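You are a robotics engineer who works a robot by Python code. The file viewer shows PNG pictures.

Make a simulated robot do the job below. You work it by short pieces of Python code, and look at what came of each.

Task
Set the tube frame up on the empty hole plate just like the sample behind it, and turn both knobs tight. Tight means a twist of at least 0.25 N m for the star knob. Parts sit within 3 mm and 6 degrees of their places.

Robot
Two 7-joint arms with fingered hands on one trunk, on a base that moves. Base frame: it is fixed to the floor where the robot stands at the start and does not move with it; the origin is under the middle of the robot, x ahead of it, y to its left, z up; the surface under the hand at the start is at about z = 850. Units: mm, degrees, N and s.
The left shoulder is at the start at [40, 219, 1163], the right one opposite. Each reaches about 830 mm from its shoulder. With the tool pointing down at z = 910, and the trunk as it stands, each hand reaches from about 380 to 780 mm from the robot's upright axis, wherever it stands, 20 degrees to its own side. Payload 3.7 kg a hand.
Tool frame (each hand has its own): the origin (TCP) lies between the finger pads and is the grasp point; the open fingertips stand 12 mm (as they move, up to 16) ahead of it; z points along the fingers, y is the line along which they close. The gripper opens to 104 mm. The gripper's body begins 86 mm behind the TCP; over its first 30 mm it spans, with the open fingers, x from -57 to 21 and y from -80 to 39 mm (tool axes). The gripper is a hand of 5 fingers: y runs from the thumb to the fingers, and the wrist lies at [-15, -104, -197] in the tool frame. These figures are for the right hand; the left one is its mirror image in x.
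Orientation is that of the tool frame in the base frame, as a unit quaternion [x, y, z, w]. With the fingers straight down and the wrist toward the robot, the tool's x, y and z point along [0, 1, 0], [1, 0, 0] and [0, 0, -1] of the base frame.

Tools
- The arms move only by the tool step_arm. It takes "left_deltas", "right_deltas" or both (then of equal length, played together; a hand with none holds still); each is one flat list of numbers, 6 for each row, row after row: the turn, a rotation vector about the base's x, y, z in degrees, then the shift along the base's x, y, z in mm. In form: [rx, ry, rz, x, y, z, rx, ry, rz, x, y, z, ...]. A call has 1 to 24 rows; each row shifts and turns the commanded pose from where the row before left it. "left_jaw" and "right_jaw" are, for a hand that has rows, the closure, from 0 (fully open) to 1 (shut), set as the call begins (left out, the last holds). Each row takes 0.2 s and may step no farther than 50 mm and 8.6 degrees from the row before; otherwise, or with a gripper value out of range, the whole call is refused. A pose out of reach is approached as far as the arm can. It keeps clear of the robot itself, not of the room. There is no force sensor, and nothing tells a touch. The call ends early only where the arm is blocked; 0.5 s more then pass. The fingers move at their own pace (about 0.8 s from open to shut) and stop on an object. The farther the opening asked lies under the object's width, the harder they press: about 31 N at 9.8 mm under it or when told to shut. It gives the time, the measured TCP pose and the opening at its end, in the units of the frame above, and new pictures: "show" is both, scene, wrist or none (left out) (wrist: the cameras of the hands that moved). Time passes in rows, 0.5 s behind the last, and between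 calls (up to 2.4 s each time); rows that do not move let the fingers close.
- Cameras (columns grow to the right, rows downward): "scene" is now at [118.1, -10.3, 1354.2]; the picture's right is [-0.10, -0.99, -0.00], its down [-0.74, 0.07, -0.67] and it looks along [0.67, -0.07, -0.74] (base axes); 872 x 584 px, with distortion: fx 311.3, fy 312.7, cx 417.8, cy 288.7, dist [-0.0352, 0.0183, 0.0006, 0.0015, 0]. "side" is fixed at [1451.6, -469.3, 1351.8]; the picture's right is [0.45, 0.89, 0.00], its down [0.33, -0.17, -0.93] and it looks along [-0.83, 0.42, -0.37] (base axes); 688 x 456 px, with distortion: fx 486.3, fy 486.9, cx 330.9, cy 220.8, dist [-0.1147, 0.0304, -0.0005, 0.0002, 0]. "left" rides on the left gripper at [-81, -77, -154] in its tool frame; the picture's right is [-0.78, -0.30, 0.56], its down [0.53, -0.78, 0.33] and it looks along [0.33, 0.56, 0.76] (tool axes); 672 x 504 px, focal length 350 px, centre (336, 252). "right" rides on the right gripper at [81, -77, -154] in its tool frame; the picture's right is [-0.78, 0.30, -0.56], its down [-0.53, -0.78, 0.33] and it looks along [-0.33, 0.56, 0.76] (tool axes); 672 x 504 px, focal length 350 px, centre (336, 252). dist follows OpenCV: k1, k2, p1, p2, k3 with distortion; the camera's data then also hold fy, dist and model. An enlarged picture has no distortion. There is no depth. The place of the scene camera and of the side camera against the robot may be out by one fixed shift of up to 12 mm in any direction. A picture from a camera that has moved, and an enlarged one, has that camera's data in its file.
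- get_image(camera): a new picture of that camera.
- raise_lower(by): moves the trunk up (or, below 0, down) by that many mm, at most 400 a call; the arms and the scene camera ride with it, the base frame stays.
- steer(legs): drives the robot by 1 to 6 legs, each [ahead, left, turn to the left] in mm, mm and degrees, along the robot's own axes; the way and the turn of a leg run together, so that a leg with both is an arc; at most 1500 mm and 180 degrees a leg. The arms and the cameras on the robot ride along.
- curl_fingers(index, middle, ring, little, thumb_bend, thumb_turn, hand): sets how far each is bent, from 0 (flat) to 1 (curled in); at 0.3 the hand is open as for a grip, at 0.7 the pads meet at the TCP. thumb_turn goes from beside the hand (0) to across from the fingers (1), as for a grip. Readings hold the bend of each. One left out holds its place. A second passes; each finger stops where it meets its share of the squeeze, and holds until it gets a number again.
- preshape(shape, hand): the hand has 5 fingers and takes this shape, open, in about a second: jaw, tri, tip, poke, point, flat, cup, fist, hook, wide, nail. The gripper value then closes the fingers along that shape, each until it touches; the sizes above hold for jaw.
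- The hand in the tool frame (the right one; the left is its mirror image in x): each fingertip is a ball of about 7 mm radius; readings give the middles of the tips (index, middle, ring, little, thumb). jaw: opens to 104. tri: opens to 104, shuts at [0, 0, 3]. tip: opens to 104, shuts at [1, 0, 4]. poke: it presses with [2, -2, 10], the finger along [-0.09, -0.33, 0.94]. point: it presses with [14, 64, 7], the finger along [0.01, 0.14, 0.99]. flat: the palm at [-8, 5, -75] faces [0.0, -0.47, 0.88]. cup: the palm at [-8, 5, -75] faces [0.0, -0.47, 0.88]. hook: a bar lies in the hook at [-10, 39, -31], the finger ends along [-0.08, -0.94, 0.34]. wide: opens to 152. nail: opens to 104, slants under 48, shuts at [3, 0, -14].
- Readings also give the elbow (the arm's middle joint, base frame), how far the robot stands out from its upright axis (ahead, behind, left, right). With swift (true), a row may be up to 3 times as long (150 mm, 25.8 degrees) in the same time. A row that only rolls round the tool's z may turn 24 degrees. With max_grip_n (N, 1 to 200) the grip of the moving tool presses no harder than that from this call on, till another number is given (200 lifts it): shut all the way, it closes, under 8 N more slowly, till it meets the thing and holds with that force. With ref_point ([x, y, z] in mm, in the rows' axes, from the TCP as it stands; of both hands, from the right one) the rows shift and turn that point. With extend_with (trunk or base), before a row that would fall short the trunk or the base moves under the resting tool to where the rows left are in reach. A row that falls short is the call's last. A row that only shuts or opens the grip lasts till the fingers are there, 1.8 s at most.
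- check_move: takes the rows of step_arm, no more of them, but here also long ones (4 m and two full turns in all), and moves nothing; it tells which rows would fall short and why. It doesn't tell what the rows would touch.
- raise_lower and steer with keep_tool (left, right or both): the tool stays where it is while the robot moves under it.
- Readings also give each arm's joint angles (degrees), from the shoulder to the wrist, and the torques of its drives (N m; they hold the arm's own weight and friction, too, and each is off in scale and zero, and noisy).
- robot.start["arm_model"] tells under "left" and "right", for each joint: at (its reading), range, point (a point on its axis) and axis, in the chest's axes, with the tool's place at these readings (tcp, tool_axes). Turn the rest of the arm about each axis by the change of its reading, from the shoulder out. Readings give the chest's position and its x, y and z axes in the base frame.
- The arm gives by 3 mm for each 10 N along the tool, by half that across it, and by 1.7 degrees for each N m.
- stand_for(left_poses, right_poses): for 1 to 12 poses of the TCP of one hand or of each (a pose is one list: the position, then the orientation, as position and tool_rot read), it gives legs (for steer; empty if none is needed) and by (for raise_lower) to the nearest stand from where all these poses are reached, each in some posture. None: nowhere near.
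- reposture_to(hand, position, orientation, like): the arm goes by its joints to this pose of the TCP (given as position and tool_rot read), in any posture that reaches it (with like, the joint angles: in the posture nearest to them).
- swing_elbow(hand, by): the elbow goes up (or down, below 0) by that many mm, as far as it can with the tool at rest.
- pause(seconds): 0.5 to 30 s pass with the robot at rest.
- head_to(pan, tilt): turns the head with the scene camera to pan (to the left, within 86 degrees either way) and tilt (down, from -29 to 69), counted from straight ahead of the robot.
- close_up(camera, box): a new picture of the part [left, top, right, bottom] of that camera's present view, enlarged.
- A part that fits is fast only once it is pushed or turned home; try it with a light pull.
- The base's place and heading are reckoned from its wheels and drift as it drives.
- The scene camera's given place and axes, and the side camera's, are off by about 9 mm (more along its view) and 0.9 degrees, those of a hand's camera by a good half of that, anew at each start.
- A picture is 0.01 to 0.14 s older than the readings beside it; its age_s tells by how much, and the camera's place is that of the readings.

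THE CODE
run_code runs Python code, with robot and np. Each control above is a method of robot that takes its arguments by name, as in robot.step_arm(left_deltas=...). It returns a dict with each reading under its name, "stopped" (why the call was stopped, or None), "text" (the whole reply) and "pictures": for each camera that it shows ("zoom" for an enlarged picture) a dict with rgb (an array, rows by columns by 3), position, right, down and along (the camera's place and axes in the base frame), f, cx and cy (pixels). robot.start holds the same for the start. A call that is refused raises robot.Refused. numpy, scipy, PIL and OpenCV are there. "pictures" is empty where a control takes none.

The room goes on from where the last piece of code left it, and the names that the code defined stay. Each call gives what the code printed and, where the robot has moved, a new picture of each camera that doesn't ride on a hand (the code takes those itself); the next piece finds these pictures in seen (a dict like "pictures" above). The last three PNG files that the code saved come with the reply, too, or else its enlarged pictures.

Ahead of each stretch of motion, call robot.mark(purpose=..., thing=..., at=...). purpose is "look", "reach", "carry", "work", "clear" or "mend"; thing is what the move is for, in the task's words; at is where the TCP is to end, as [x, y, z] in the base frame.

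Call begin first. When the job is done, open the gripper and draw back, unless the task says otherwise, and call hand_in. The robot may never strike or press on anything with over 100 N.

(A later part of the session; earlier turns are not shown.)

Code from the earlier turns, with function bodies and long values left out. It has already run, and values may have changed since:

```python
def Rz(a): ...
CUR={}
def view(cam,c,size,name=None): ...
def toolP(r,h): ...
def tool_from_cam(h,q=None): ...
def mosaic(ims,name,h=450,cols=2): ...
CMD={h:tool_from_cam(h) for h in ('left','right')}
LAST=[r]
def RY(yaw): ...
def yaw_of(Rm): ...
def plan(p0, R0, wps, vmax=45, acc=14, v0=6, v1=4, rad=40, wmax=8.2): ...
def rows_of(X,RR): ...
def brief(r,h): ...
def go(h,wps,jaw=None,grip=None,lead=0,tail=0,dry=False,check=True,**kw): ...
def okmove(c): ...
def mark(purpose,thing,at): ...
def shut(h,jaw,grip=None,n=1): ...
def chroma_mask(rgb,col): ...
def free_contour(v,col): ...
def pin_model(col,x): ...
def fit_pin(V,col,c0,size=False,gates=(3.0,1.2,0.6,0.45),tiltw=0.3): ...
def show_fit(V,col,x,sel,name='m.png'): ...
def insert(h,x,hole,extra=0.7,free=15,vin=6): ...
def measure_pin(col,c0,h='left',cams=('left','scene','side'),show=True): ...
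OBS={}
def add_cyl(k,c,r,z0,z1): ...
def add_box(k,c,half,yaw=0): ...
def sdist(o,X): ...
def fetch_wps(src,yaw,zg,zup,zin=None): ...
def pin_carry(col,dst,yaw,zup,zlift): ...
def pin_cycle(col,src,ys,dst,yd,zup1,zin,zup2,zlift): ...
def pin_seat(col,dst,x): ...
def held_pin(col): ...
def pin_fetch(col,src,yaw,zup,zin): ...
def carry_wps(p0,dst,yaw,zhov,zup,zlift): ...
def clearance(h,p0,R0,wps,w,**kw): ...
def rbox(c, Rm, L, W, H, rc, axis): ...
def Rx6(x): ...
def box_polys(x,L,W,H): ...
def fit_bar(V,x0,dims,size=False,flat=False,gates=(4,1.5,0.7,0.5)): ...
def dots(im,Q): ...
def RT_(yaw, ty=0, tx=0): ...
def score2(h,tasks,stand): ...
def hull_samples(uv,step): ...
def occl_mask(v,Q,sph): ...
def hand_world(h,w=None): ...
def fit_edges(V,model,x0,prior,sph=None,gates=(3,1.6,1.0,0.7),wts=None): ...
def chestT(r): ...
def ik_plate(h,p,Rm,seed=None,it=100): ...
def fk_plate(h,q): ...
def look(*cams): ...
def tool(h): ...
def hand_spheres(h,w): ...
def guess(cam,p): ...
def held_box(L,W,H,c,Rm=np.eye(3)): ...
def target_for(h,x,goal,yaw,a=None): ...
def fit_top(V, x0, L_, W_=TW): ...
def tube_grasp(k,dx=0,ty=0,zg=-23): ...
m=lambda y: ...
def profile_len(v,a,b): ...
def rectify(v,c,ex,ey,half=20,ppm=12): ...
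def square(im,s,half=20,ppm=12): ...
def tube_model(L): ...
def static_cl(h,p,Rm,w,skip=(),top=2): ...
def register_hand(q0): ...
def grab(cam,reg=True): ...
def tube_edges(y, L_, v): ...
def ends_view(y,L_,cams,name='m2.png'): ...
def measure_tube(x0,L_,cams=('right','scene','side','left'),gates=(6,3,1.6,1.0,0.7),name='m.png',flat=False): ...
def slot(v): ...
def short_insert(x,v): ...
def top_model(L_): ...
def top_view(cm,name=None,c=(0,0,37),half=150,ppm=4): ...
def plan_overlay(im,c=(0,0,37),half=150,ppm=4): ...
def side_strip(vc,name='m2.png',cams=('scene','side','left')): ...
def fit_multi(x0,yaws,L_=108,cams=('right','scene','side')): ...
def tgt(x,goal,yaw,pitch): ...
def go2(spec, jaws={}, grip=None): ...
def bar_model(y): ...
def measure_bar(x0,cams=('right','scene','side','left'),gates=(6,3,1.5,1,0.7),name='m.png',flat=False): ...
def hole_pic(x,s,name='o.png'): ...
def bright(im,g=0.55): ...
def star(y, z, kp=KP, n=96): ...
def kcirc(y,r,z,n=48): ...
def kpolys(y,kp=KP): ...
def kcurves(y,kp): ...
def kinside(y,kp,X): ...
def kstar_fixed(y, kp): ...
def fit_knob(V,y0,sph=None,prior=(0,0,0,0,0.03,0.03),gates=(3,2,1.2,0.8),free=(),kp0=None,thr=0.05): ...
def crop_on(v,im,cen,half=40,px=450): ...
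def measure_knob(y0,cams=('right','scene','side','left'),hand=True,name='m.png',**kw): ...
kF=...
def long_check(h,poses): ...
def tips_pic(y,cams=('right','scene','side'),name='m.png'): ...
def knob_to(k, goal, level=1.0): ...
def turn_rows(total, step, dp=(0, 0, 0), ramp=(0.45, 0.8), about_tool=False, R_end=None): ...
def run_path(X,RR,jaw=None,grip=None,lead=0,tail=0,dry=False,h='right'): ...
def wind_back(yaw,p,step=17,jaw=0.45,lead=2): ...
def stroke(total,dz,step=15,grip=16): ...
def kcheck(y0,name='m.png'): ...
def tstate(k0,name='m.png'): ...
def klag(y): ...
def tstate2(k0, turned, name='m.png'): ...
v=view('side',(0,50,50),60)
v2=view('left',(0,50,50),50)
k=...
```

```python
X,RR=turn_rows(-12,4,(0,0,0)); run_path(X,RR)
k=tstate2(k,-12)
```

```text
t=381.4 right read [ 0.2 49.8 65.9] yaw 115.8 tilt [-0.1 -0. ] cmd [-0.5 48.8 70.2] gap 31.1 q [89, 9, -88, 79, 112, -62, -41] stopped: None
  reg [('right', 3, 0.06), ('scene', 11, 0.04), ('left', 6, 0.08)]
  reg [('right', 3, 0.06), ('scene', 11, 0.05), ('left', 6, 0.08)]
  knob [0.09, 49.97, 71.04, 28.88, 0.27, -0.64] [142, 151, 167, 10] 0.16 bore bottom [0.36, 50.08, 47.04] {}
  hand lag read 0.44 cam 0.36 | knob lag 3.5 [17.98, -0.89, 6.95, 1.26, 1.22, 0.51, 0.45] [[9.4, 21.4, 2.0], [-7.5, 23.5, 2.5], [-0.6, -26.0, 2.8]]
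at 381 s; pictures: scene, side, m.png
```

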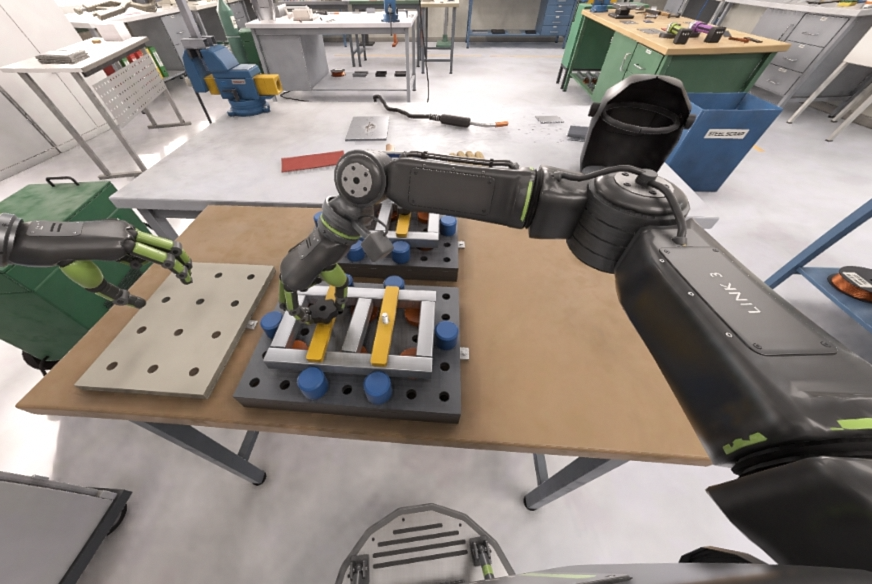

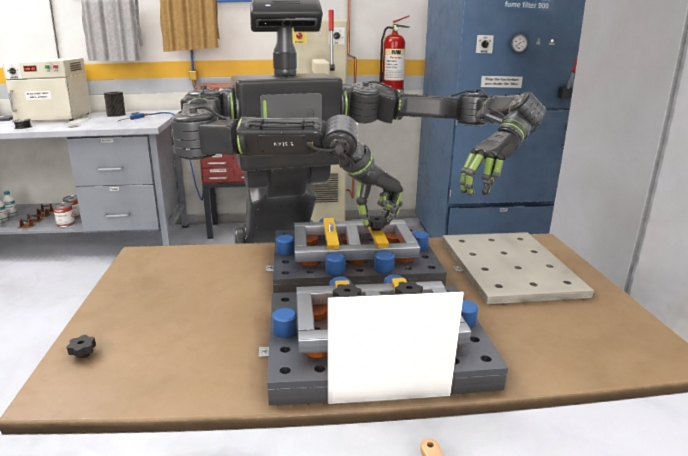

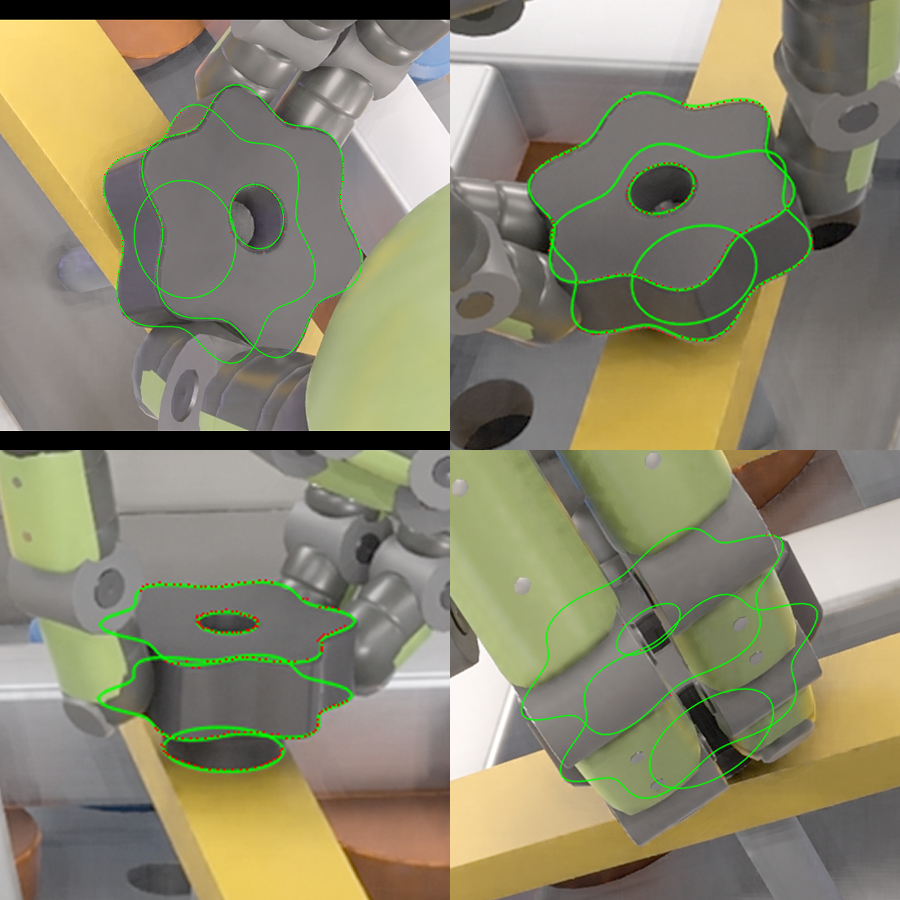

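```python
for d in (-20,-20,-20):
    X,RR=turn_rows(d,6,(0,0,d/400)); run_path(X,RR)
    k=tstate2(k,d)
    if abs(klag(k))>7: break
```

```text
t=382.8 right read [ 0.4 49.4 65.9] yaw 96.2 tilt [-0.   0.1] cmd [-0.5 48.8 70.2] gap 30.8 q [94, 13, -96, 89, 101, -48, -12] stopped: None
  reg [('right', 3, 0.03), ('scene', 12, 0.03), ('left', 6, 0.04)]
  reg [('right', 3, 0.03), ('scene', 12, 0.03), ('left', 6, 0.05)]
  knob [-0.01, 50.04, 70.95, 10.15, 0.1, -0.72] [146, 161, 187, 56] 0.21 bore bottom [0.3, 50.09, 46.96] {}
  hand lag read 0.79 cam 0.82 | knob lag 4.7 [17.68, -0.57, 7.62, 0.28, 0.93, 0.33, 0.53] [[9.8, 22.8, 4.4], [-7.5, 23.5, 2.5], [-0.9, -25.2, 1.4]]
t=384.0 right read [ 0.6 50.3 66.8] yaw 76.7 tilt [-0.1  0.2] cmd [-0.5 48.8 70.1] gap 31.3 q [100, 13, -103, 97, 84, -43, 25] stopped: None
  reg [('right', 3, 0.08), ('scene', 12, 0.1), ('left', 6, 0.05)]
  reg [('right', 3, 0.08), ('scene', 12, 0.09), ('left', 6, 0.05)]
  knob [-0.02, 50.17, 70.74, 49.38, 0.1, -0.67] [130, 138, 197, 123] 0.24 bore bottom [0.26, 50.21, 46.74] {}
  hand lag read 1.25 cam 1.20 | knob lag 4.0 [16.98, -0.16, 7.27, -0.59, 0.47, 0.79, 0.55] [[7.9, 22.6, 4.3], [-10.8, 24.1, 3.0], [-0.6, -25.8, 2.3]]
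t=385.5 right read [-1.  49.5 67.3] yaw 56.7 tilt [ 0.1 -0. ] cmd [-0.5 48.8 70.1] gap 31.2 q [103, 10, -105, 102, 68, -52, 59] stopped: None
  reg [('right', 3, 0.02), ('scene', 11, 0.04), ('left', 6, 0.04)]
  reg [('right', 3, 0.02), ('scene', 11, 0.04), ('left', 6, 0.06)]
  knob [-0.04, 50.18, 70.71, 32.91, -0.43, -0.84] [131, 98, 177, 144] 0.25 bore bottom [0.31, 49.99, 46.71] {}
  hand lag read 1.31 cam 1.20 | knob lag 7.5 [16.86, 1.61, 6.69, -1.1, -0.14, 0.01, 0.55] [[7.9, 22.6, 4.3], [-9.2, 24.5, 2.4], [-0.9, -24.2, 1.5]]
at 385 s; pictures: scene, side, m.png
```

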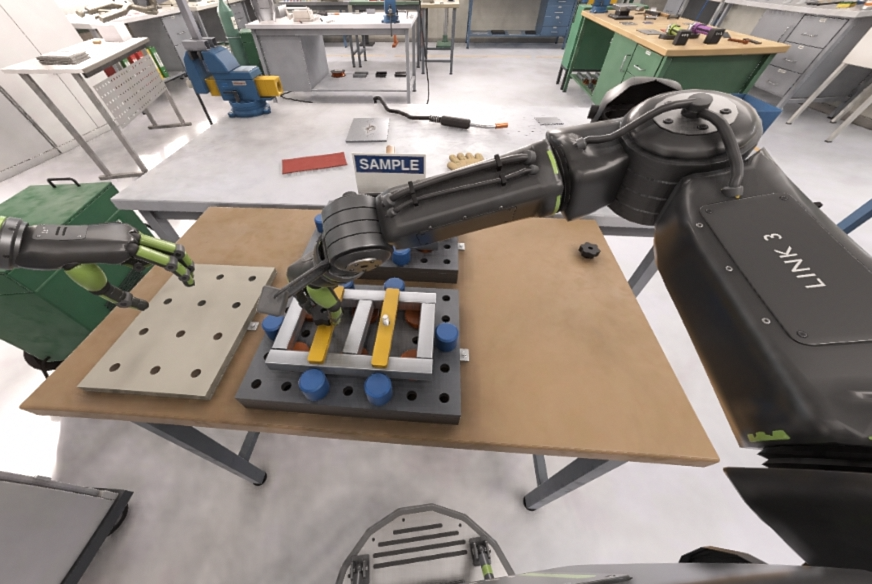

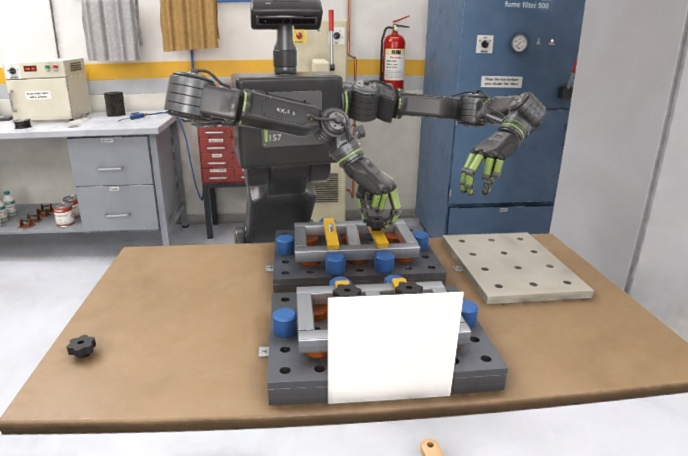

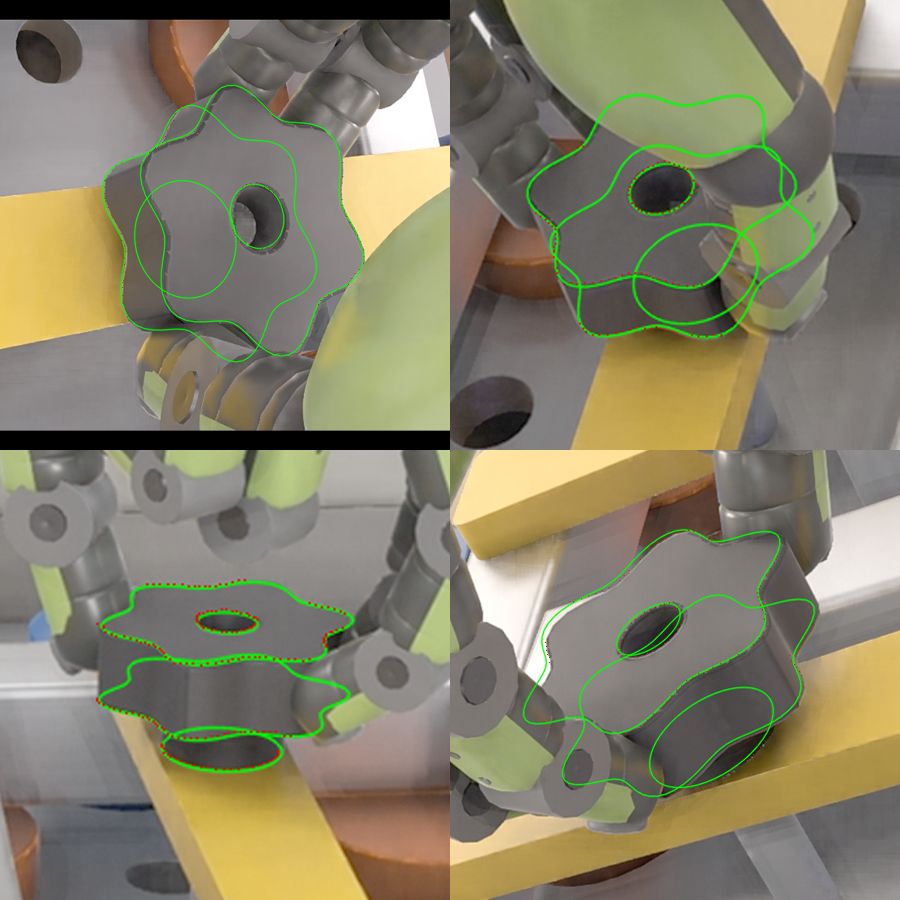

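```python
X,RR=turn_rows(-12,4,(0,0,0)); run_path(X,RR)
k=tstate2(k,-12)
xl=measure_bar([0,50,42,1.5,3,0],name='n.png')
```

```text
t=386.8 right read [-1.6 51.2 68.1] yaw 45.0 tilt [-0.3  0.3] cmd [-0.5 48.8 70.1] gap 31.0 q [104, 7, -105, 103, 64, -58, 74] stopped: None
  reg [('right', 7, 0.07), ('scene', 11, 0.03), ('left', 6, 0.08)]
  reg [('right', 6, 0.06), ('scene', 11, 0.04), ('left', 6, 0.08)]
  knob [-0.15, 50.2, 70.67, 22.41, -0.23, -0.26] [143, 66, 162, 173] 0.22 bore bottom [-0.04, 50.1, 46.67] {}
  hand lag read 1.59 cam 1.54 | knob lag 9.0 [15.82, 2.07, 6.84, -1.13, -0.19, -0.33, 0.56] [[7.9, 22.6, 4.3], [-9.2, 24.5, 2.4], [-2.1, -23.6, 2.1]]
  bar [0.55, 50.03, 41.52, 1.55, 3.87, -0.5] [140, 145, 33, 336] 0.22
at 387 s; pictures: scene, side, m.png, n.png
```

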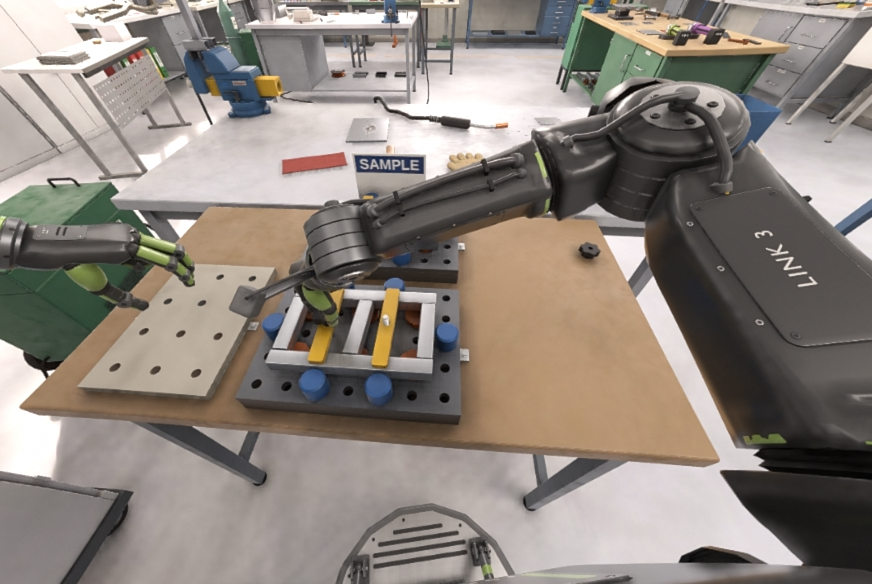

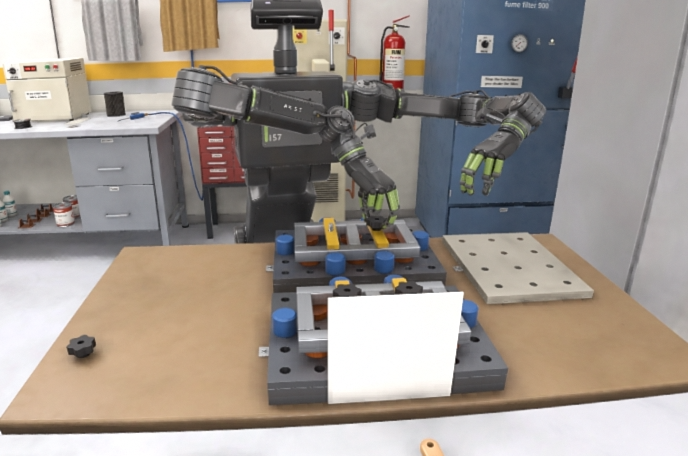

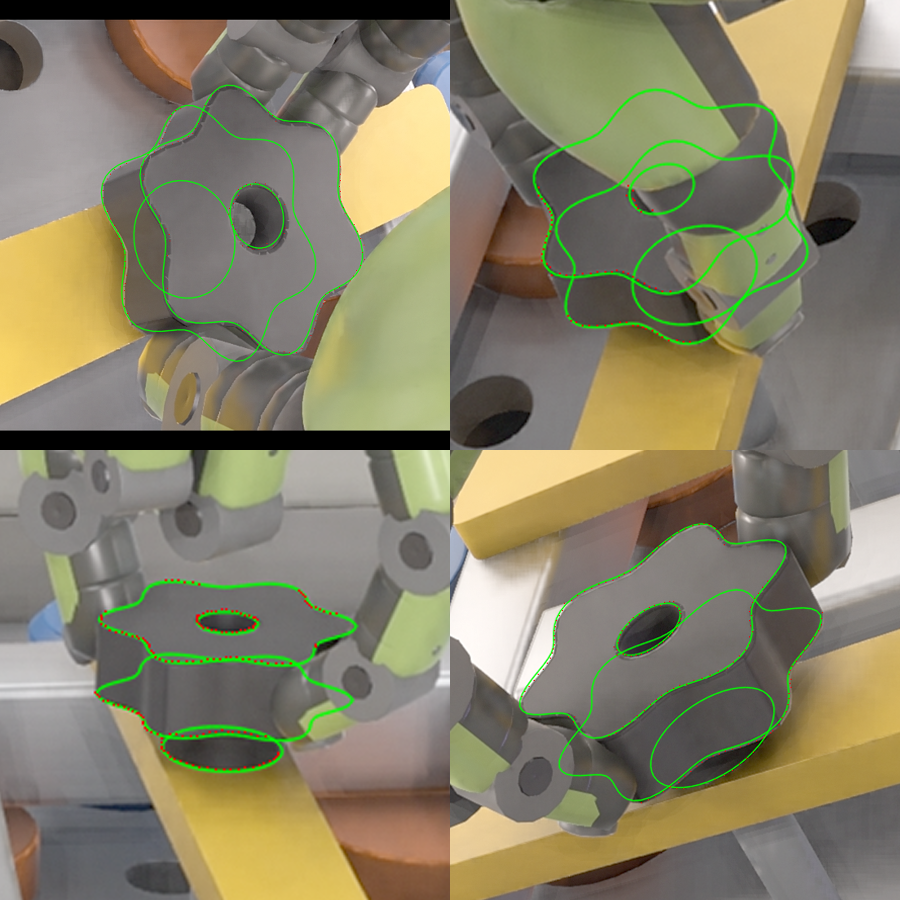

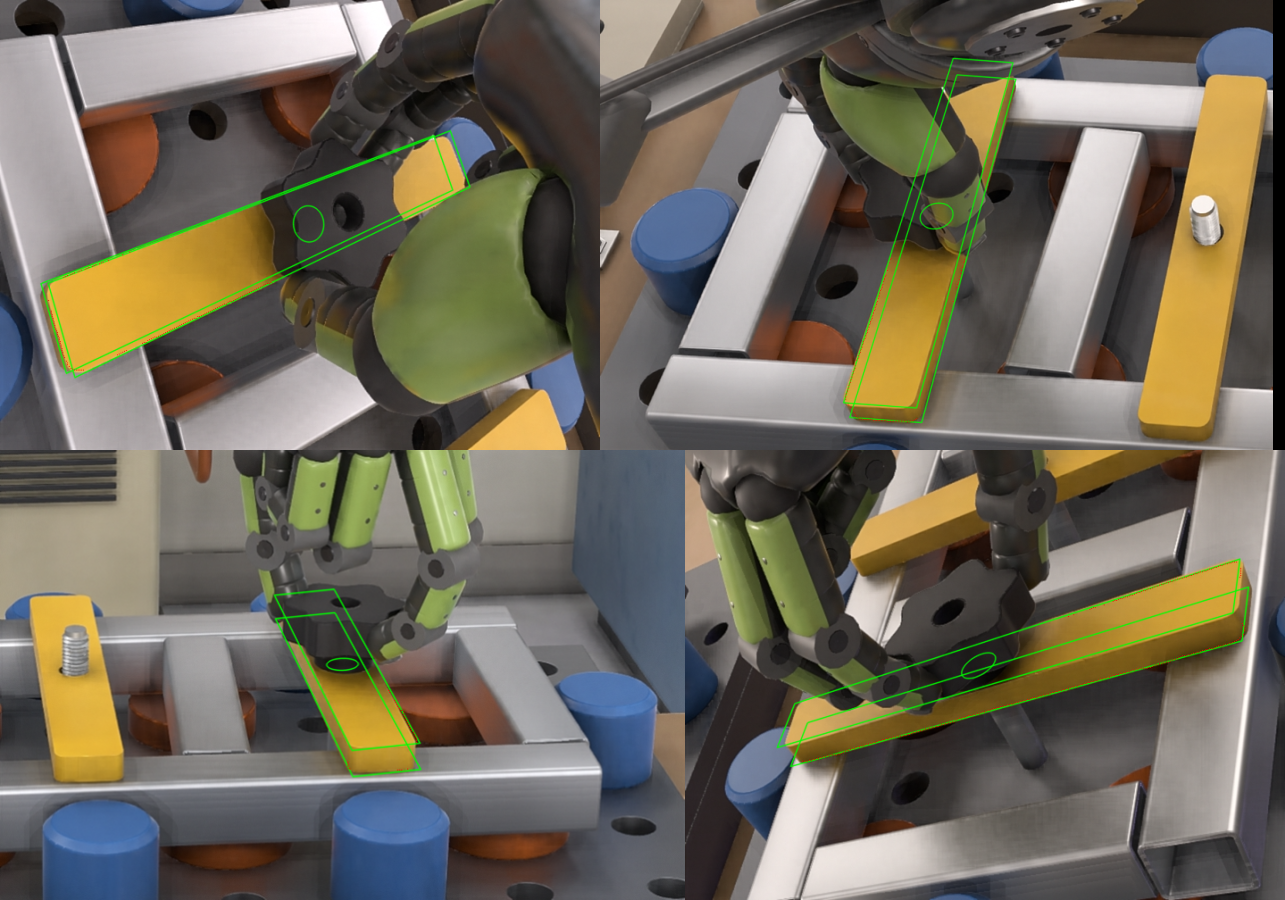

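```python
OBS['knobL']=('c',np.array([0,50.]),22.6,47,70.8); OBS.pop('knobN',None)
c,Rm=CMD['right']; CMD['right']=(c+[0,0,-3.5],Rm); c,Rm=CMD['right']
for yw in (35.4,-24.6):
    Rk=RY(yw); pk=np.array([294.5,-489.8,-22.3])+Rk@[0,0.5,0]
    wps=[(c+[0,0,50],None,22),(pk+[-25,35,110],Rk),(pk+[0,0,50],Rk,25),(pk+[0,0,22],Rk,12)]
    print(yw,clearance('right',c,Rm,wps,35,skip=('studL',),top=4)); go('right',wps+[(pk,Rk,10)],dry=True); print(ik_plate('right',pk,Rk))
```

```text
35.4 [(5.0, 'knobL', [0.0, 49.0, 67.0]), (7.6, 'knobF', [296.0, -490.0, -0.0]), (8.2, 'barL', [0.0, 49.0, 67.0]), (21.2, 'mid short', [0.0, 49.0, 67.0])]
24 rows every row is in reach
right fingertips at the last pose, as now bent (base frame): [[708.0, -525.0, 867.0], [713.0, -542.0, 868.0], [689.0, -563.0, 936.0], [691.0, -575.0, 941.0], [664.0, -545.0, 869.0]]
(array([ 64.5,  45. , -45. ,  36.4,  84.4, -62.9, -46.2]), np.float64(2.3437142008433856e-13))
-24.6 [(5.0, 'knobL', [0.0, 49.0, 67.0]), (7.8, 'knobF', [296.0, -490.0, -0.0]), (8.2, 'barL', [0.0, 49.0, 67.0]), (21.2, 'mid short', [0.0, 49.0, 67.0])]
24 rows every row is in reach
right fingertips at the last pose, as now bent (base frame): [[709.0, -549.0, 867.0], [696.0, -562.0, 868.0], [666.0, -552.0, 936.0], [657.0, -560.0, 941.0], [669.0, -522.0, 869.0]]
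(array([ 61.7,  49.5, -57.4,  63.3,  41.9, -65.3,  50.2]), np.float64(5.684341886080802e-14))
at 387 s; pictures: scene, side
```

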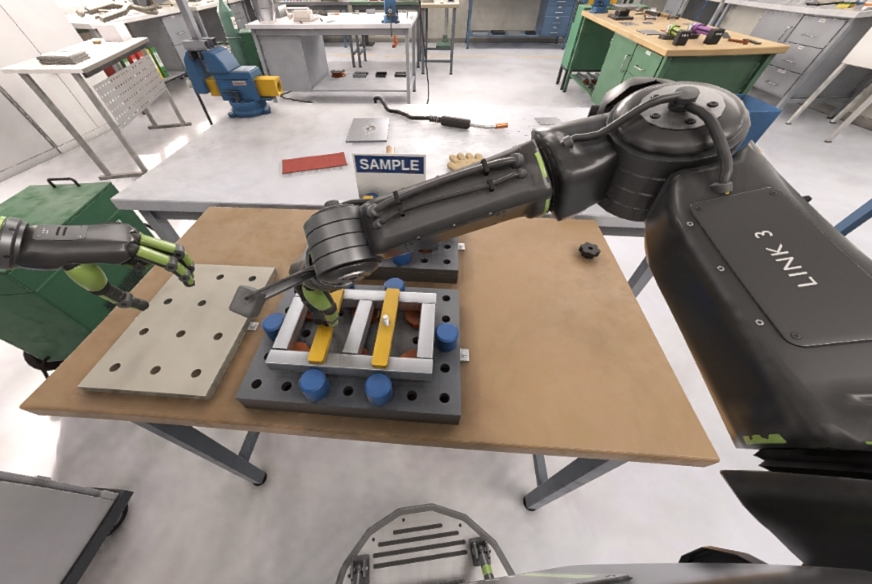

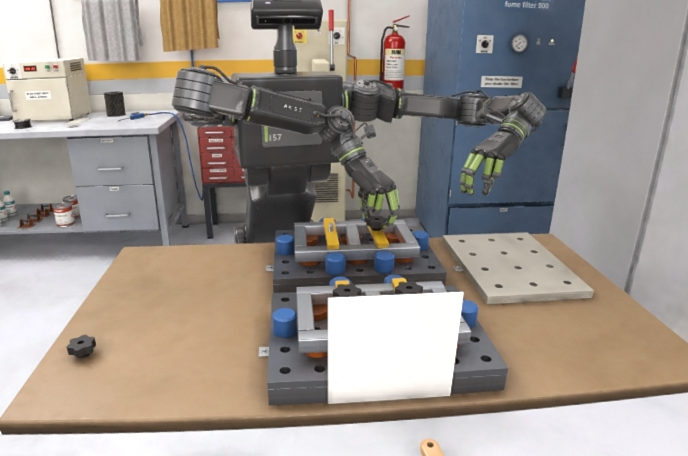

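```python
mark('clear','star knob',(0,49,117))
shut('right',0.45)
kL=tstate(k,name='n.png')
Rk=RY(35.4); pk=np.array([294.5,-489.8,-22.3])+Rk@[0,0.5,0]
mark('reach','second star knob',pk)
wps=[(c+[0,0,50],None,22),(pk+[-25,35,110],Rk),(pk+[0,0,50],Rk,25),(pk+[0,0,24],Rk,12)]
go('right',wps,v1=5)
look('right','scene','side','left')
kF=measure_knob(kF,cams=('scene','side'),prior=(0,0,0,0,5,5),name=None)
tips_pic(kF)
```

```text
t=388.3 right read [-0.7 49.6 68.5] yaw 44.0 tilt [-0.2 -0.3] cmd [-0.5 48.8 66.6] gap 57.0 q [104, 7, -105, 102, 64, -59, 74] stopped: None
  tips [[8.8, 36.0, 3.7], [-9.4, 35.6, 4.0], [-24.7, -5.9, -57.2], [-35.3, -10.0, -63.2], [-0.2, -37.1, 2.9]]
  reg [('right', 7, 0.07), ('scene', 11, 0.04), ('left', 6, 0.05)]
  knob [-0.18, 50.2, 70.65, 23.15, -0.27, -0.49] [189, 74, 217, 225] 0.24 bore bottom [0.03, 50.09, 46.65] {}
  hand lag read 0.60 cam 0.47 | knob lag 9.7 [15.65, 1.5, 6.07, -1.78, -0.61, 0.13, 0.1] [[8.8, 36.0, 3.7], [-9.4, 35.6, 4.0], [-0.2, -37.1, 2.9]]
t=393.8 right read [ 294.  -487.3    2.6] yaw 36.0 tilt [ 0.  -0.4] cmd [ 294.9 -489.5    1.7] gap 57.0 q [85, 52, -97, 42, 122, -51, -46] stopped: None
  reg [('right', 0, 9), ('scene', 13, 0.06), ('left', 6, 0.08)]
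  knob [294.47, -489.91, -17.8, 5.62, 0.03, 0.0] [228, 119] 0.13 bore bottom [294.47, -489.9, -41.8] {}
at 394 s; pictures: scene, side, n.png, m.png
```

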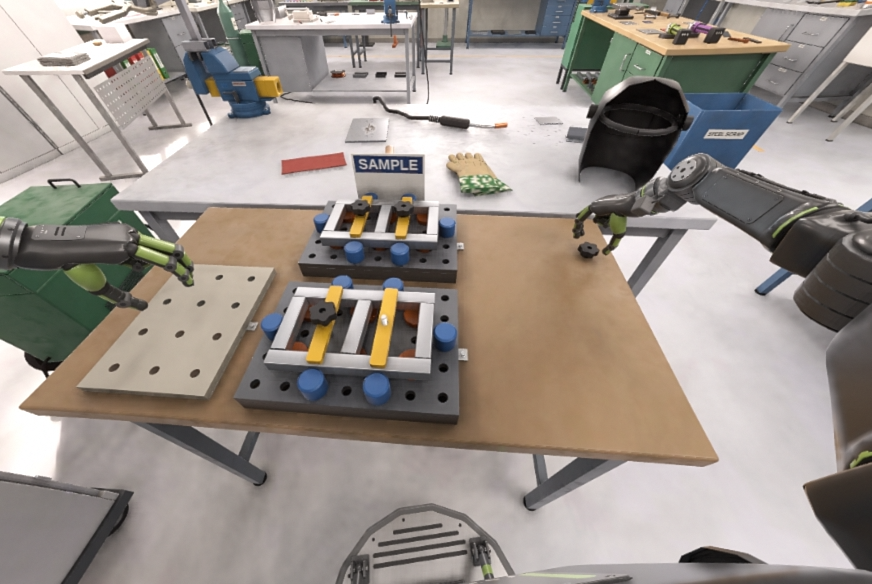

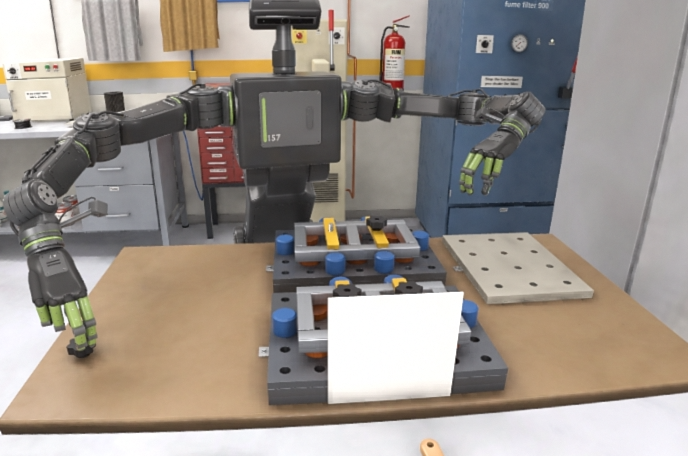

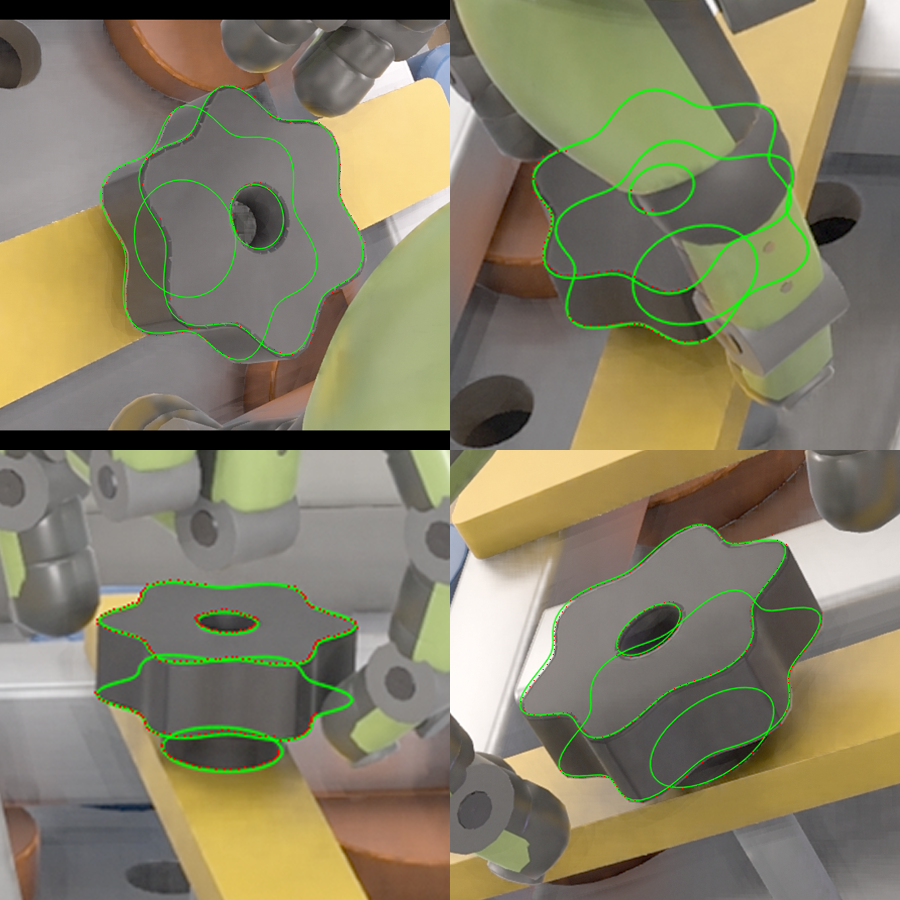

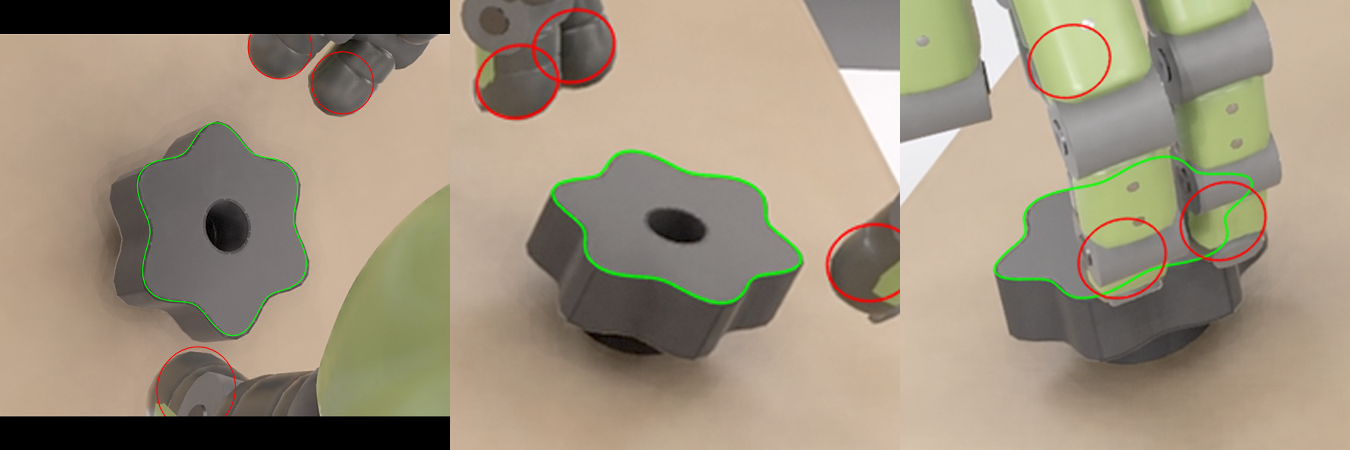

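```python
v=view('right',kF[:3]-[0,0,10],95)
y,kp,sel,med=fit_knob([v],kF,hand_world('right'),prior=(0,0,0.3,0,5,5),gates=(3,2,1.2,0.8))
a,Ra=tool_from_cam('right'); rel=Ra.T@(y[:3]-a); print(y.round(2),med,rel)
pr,Rr=toolP(LAST[0],'right'); print('by reading',Rr.T@(kF[:3]-pr))
```

```text
[ 293.6 -490.   -15.7    5.5    0.     0. ] 0.1 [-1.9 -1.8 18.4]
by reading [-2.3 -1.  20.4]
at 394 s; pictures: 1644_zoom.png
```

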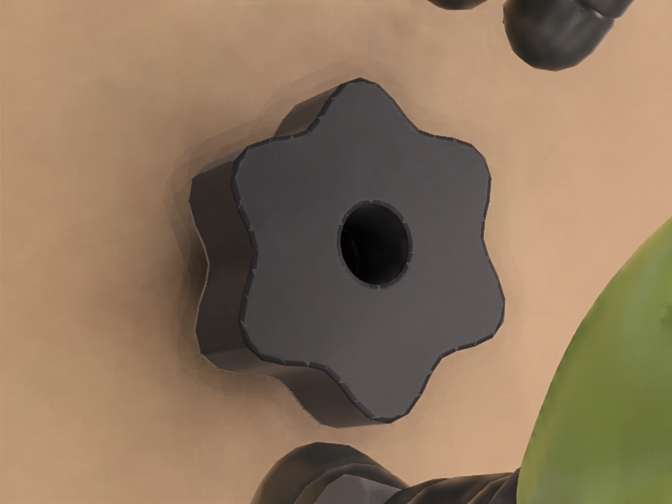

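```python
c,Rm=CMD['right']; Rn=Rz(-0.4)@Rm; p=c+Rm@[-1.9,0.8,24.2]
go('right',[(p,Rn,10)],v0=5,v1=3,acc=6)
shut('right',1.0,16)
mark('carry','second star knob',(0,-50,70))
go('right',[(p+[0,0,25],None,10)],v0=4,v1=8,acc=5)
look('right','scene','side')
k=measure_knob(kF+[0,0,25,0,0,0],cams=('scene','side'),name='n.png')
tips_pic(k)
pr,Rr=toolP(LAST[0],'right'); print('knob top in tool',Rr.T@(k[:3]-pr), 'in cmd',CMD['right'][1].T@(k[:3]-CMD['right'][0]))
```

```text
t=395.1 right read [ 296.1 -489.2  -21.6] yaw 35.5 tilt [-0.1 -0.2] cmd [ 296.7 -490.6  -22.5] gap 57.0 q [81, 50, -95, 39, 123, -50, -48] stopped: None
t=396.4 right read [ 296.1 -489.3  -21.7] yaw 35.5 tilt [-0.1 -0.2] cmd [ 296.7 -490.6  -22.5] gap 34.7 q [81, 50, -95, 39, 123, -50, -48] stopped: None
  tips [[9.2, 24.8, 4.0], [-8.5, 23.7, 4.2], [-24.9, -7.1, -58.1], [-35.6, -6.8, -62.8], [0.2, -26.4, 3.0]]
t=397.5 right read [ 295.9 -489.     2.6] yaw 35.4 tilt [-0.1 -0.2] cmd [ 296.7 -490.6    2.5] gap 33.7 q [84, 51, -95, 42, 120, -52, -45] stopped: None
  reg [('right', 0, 9), ('scene', 13, 0.06)]
  knob [293.42, -489.47, 8.66, 5.19, -0.24, -0.54] [183, 38] 0.12 bore bottom [293.65, -489.57, -15.34] {}
knob top in tool [ 1.  -2.3 -6.1] in cmd [ 2.8 -2.  -6.2]
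at 397 s; pictures: scene, side, n.png, m.png
```

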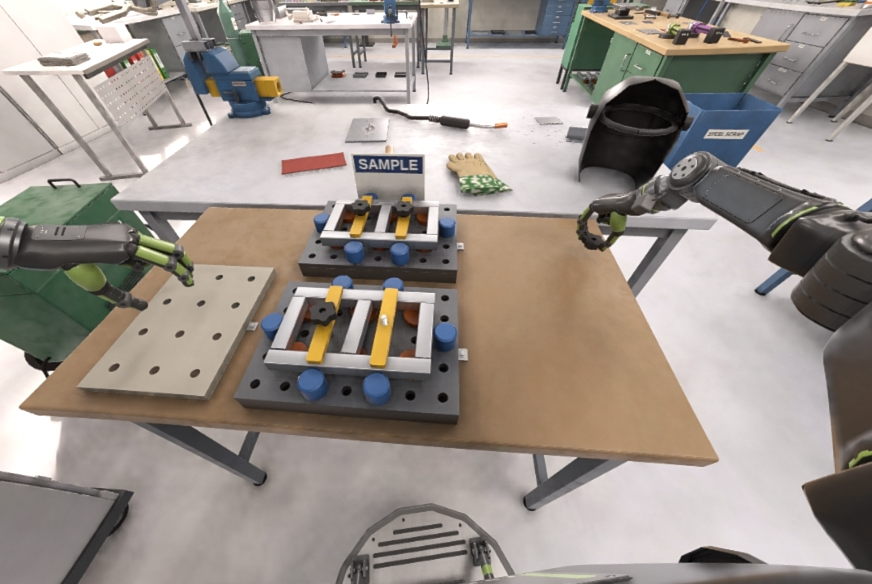

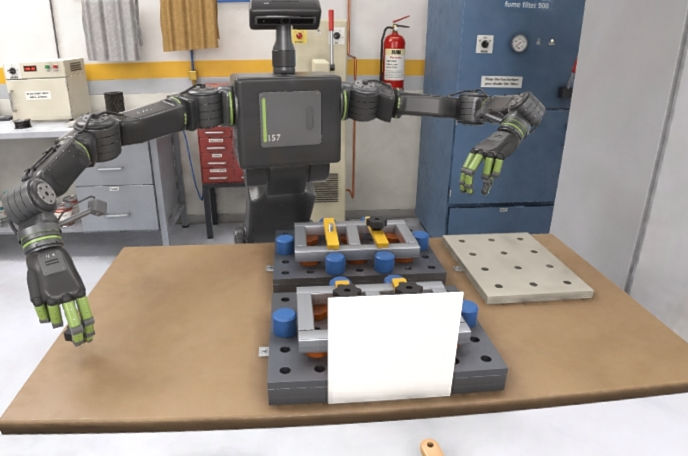

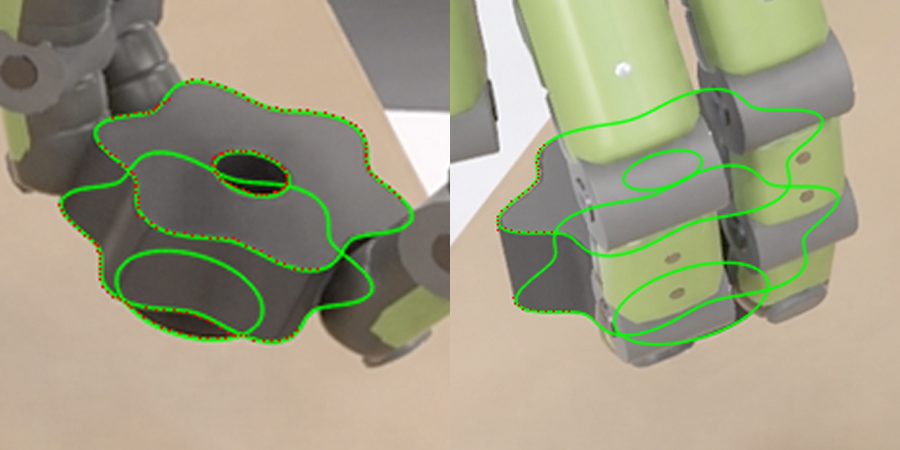

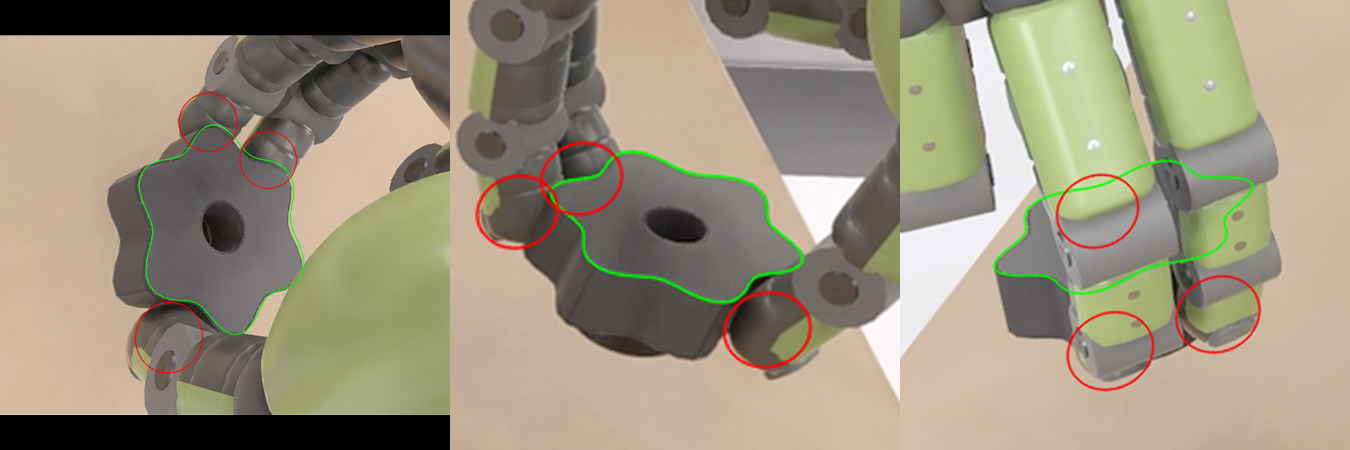

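```python
c,Rm=CMD['right']; R1=Rz(175-yaw_of(Rm))@Rm; p1=np.array([-0.8,-51.3,87.5])
wps=[(c+[-25,35,80],Rz(15)@Rm,35),((150,-250,125),Rz(70)@Rm),((12,-65,120),Rz(-6)@R1),(p1+[0,0,18],R1,20),(p1,R1,8)]
print(clearance('right',c,Rm,wps,25,held=np.array([[0,0,8,11.]]),skip=('knobF',),top=4))
X,RR=plan(c,Rm,wps,v1=2); print(len(X)-1)
print(long_check('right',[(w[0],w[1]) for w in wps]+[((0,-51,70),R1)]+[((0,-51,70),Rz(-a)@R1) for a in range(30,271,30)]))
```

```text
[(5.2, 'studR', [0.0, -51.0, 88.0]), (21.5, 'barR', [0.0, -51.0, 88.0]), (25.5, 'table', [298.0, -491.0, 2.0]), (45.5, 'mid short', [0.0, -51.0, 88.0])]
23
every row is in reach
at 397 s; pictures: scene, side
```

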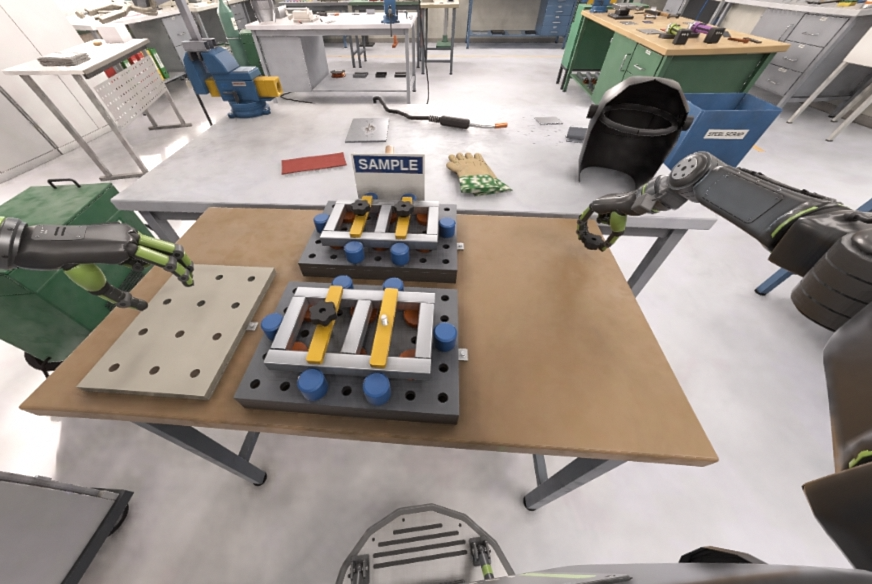

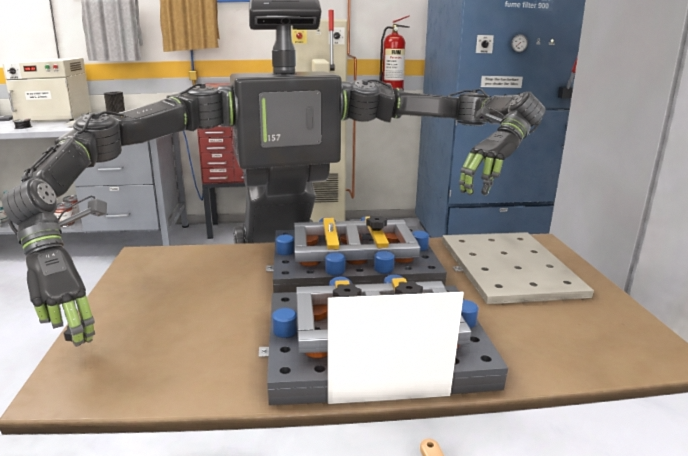

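```python
R1=Rz(170-yaw_of(Rm))@Rm
wps=[(c+[-25,35,80],Rz(15)@Rm,35),((150,-250,125),Rz(68)@Rm),((12,-65,120),Rz(-6)@R1),(p1+[0,0,18],R1,20),(p1,R1,8)]
go('right',wps,v1=2)
look('right','scene','side','left'); tool('right'); print(LAST[0]['right_fingertips'])
k=measure_knob([0,-50,93.5,20,0,0],gates=(4,3,2,1.2,0.8))
```

```text
t=403.1 right read [ -0.3 -47.9  89.6] yaw 170.2 tilt [-0.1 -0.3] cmd [ -0.8 -51.3  87.5] gap 33.0 q [91, 9, -89, 69, 128, -96, -96] stopped: None
  reg [('right', 3, 0.08), ('scene', 12, 0.05), ('left', 6, 0.06)]
  tool cam [ -3.6 -47.3  88.1] yaw 170.10 [-0.1 -0.2] cam-read [-3.4  0.6 -1.5] cam-cmd [-2.8  4.   0.6]
[[9.3, 23.0, 4.1], [-8.0, 23.2, 3.5], [-24.9, -4.0, -66.3], [-37.5, -5.1, -70.6], [0.9, -26.1, 3.4]]
  knob [-1.93, -48.69, 92.84, 18.85, -0.28, -0.2] [151, 61, 132, 159] 0.17 bore bottom [-1.85, -48.81, 68.84] {}
at 403 s; pictures: scene, side, m.png
```

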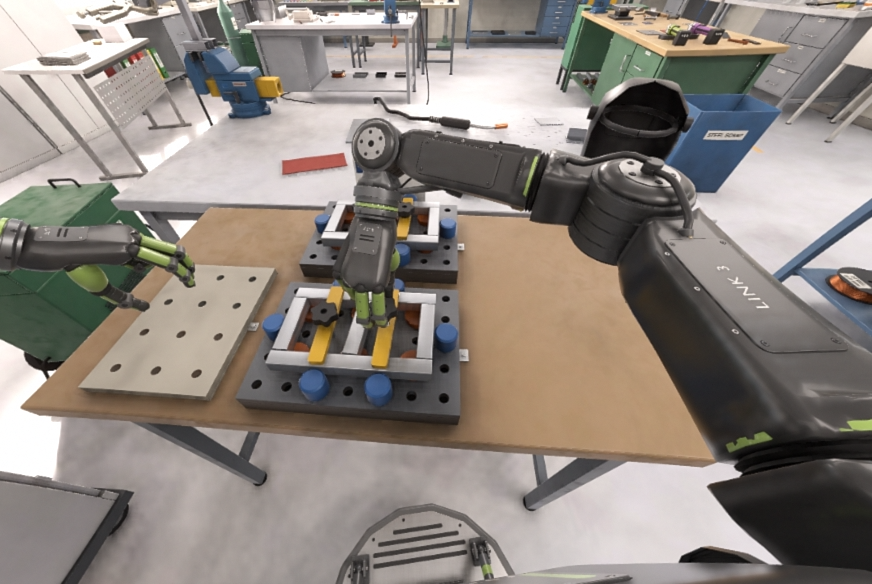

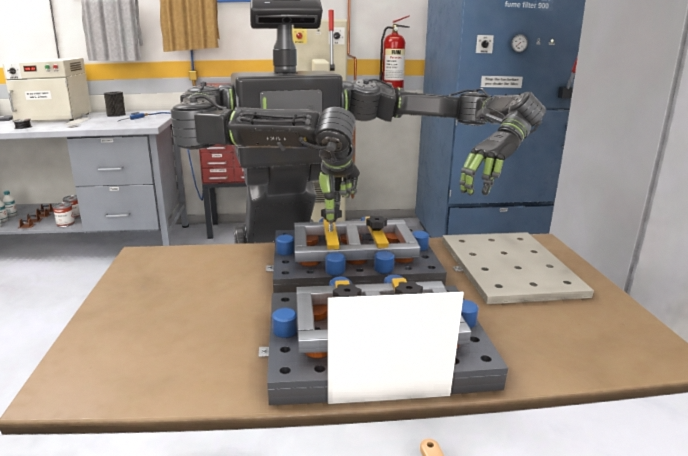

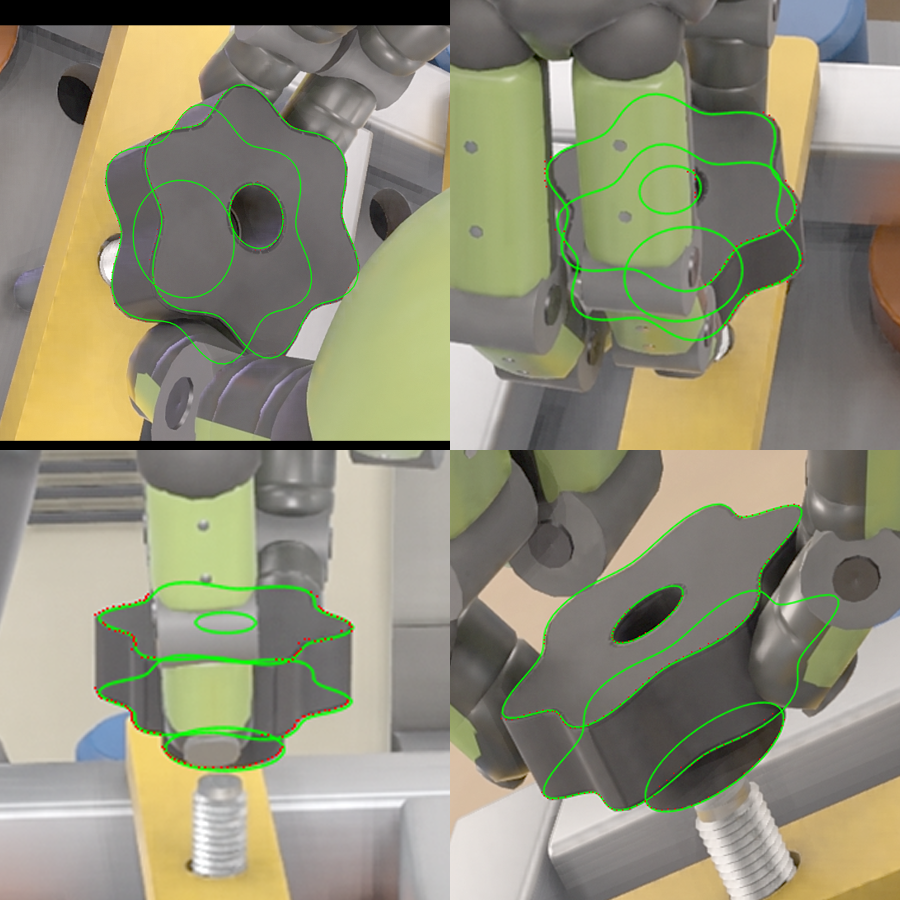

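```python
c,Rm=CMD['right']
go('right',[(c+[1.7,-1.1,-4.0],None,2.5)],v0=2,v1=1.5,vmax=4)
look('right','scene','side','left')
k=measure_knob([0,-50,88.8,19,0,0],gates=(3,2,1.2,0.8))
```

```text
t=403.8 right read [ -0.  -51.7  84.9] yaw 170.2 tilt [-0.1 -0.3] cmd [  0.9 -52.4  83.5] gap 33.0 q [91, 9, -89, 69, 127, -96, -97] stopped: None
  reg [('right', 3, 0.08), ('scene', 12, 0.05), ('left', 6, 0.05)]
  knob [-0.61, -50.37, 89.44, 18.79, -0.42, -0.43] [150, 68, 127, 153] 0.18 bore bottom [-0.43, -50.55, 65.44] {}
at 404 s; pictures: scene, side, m.png
```

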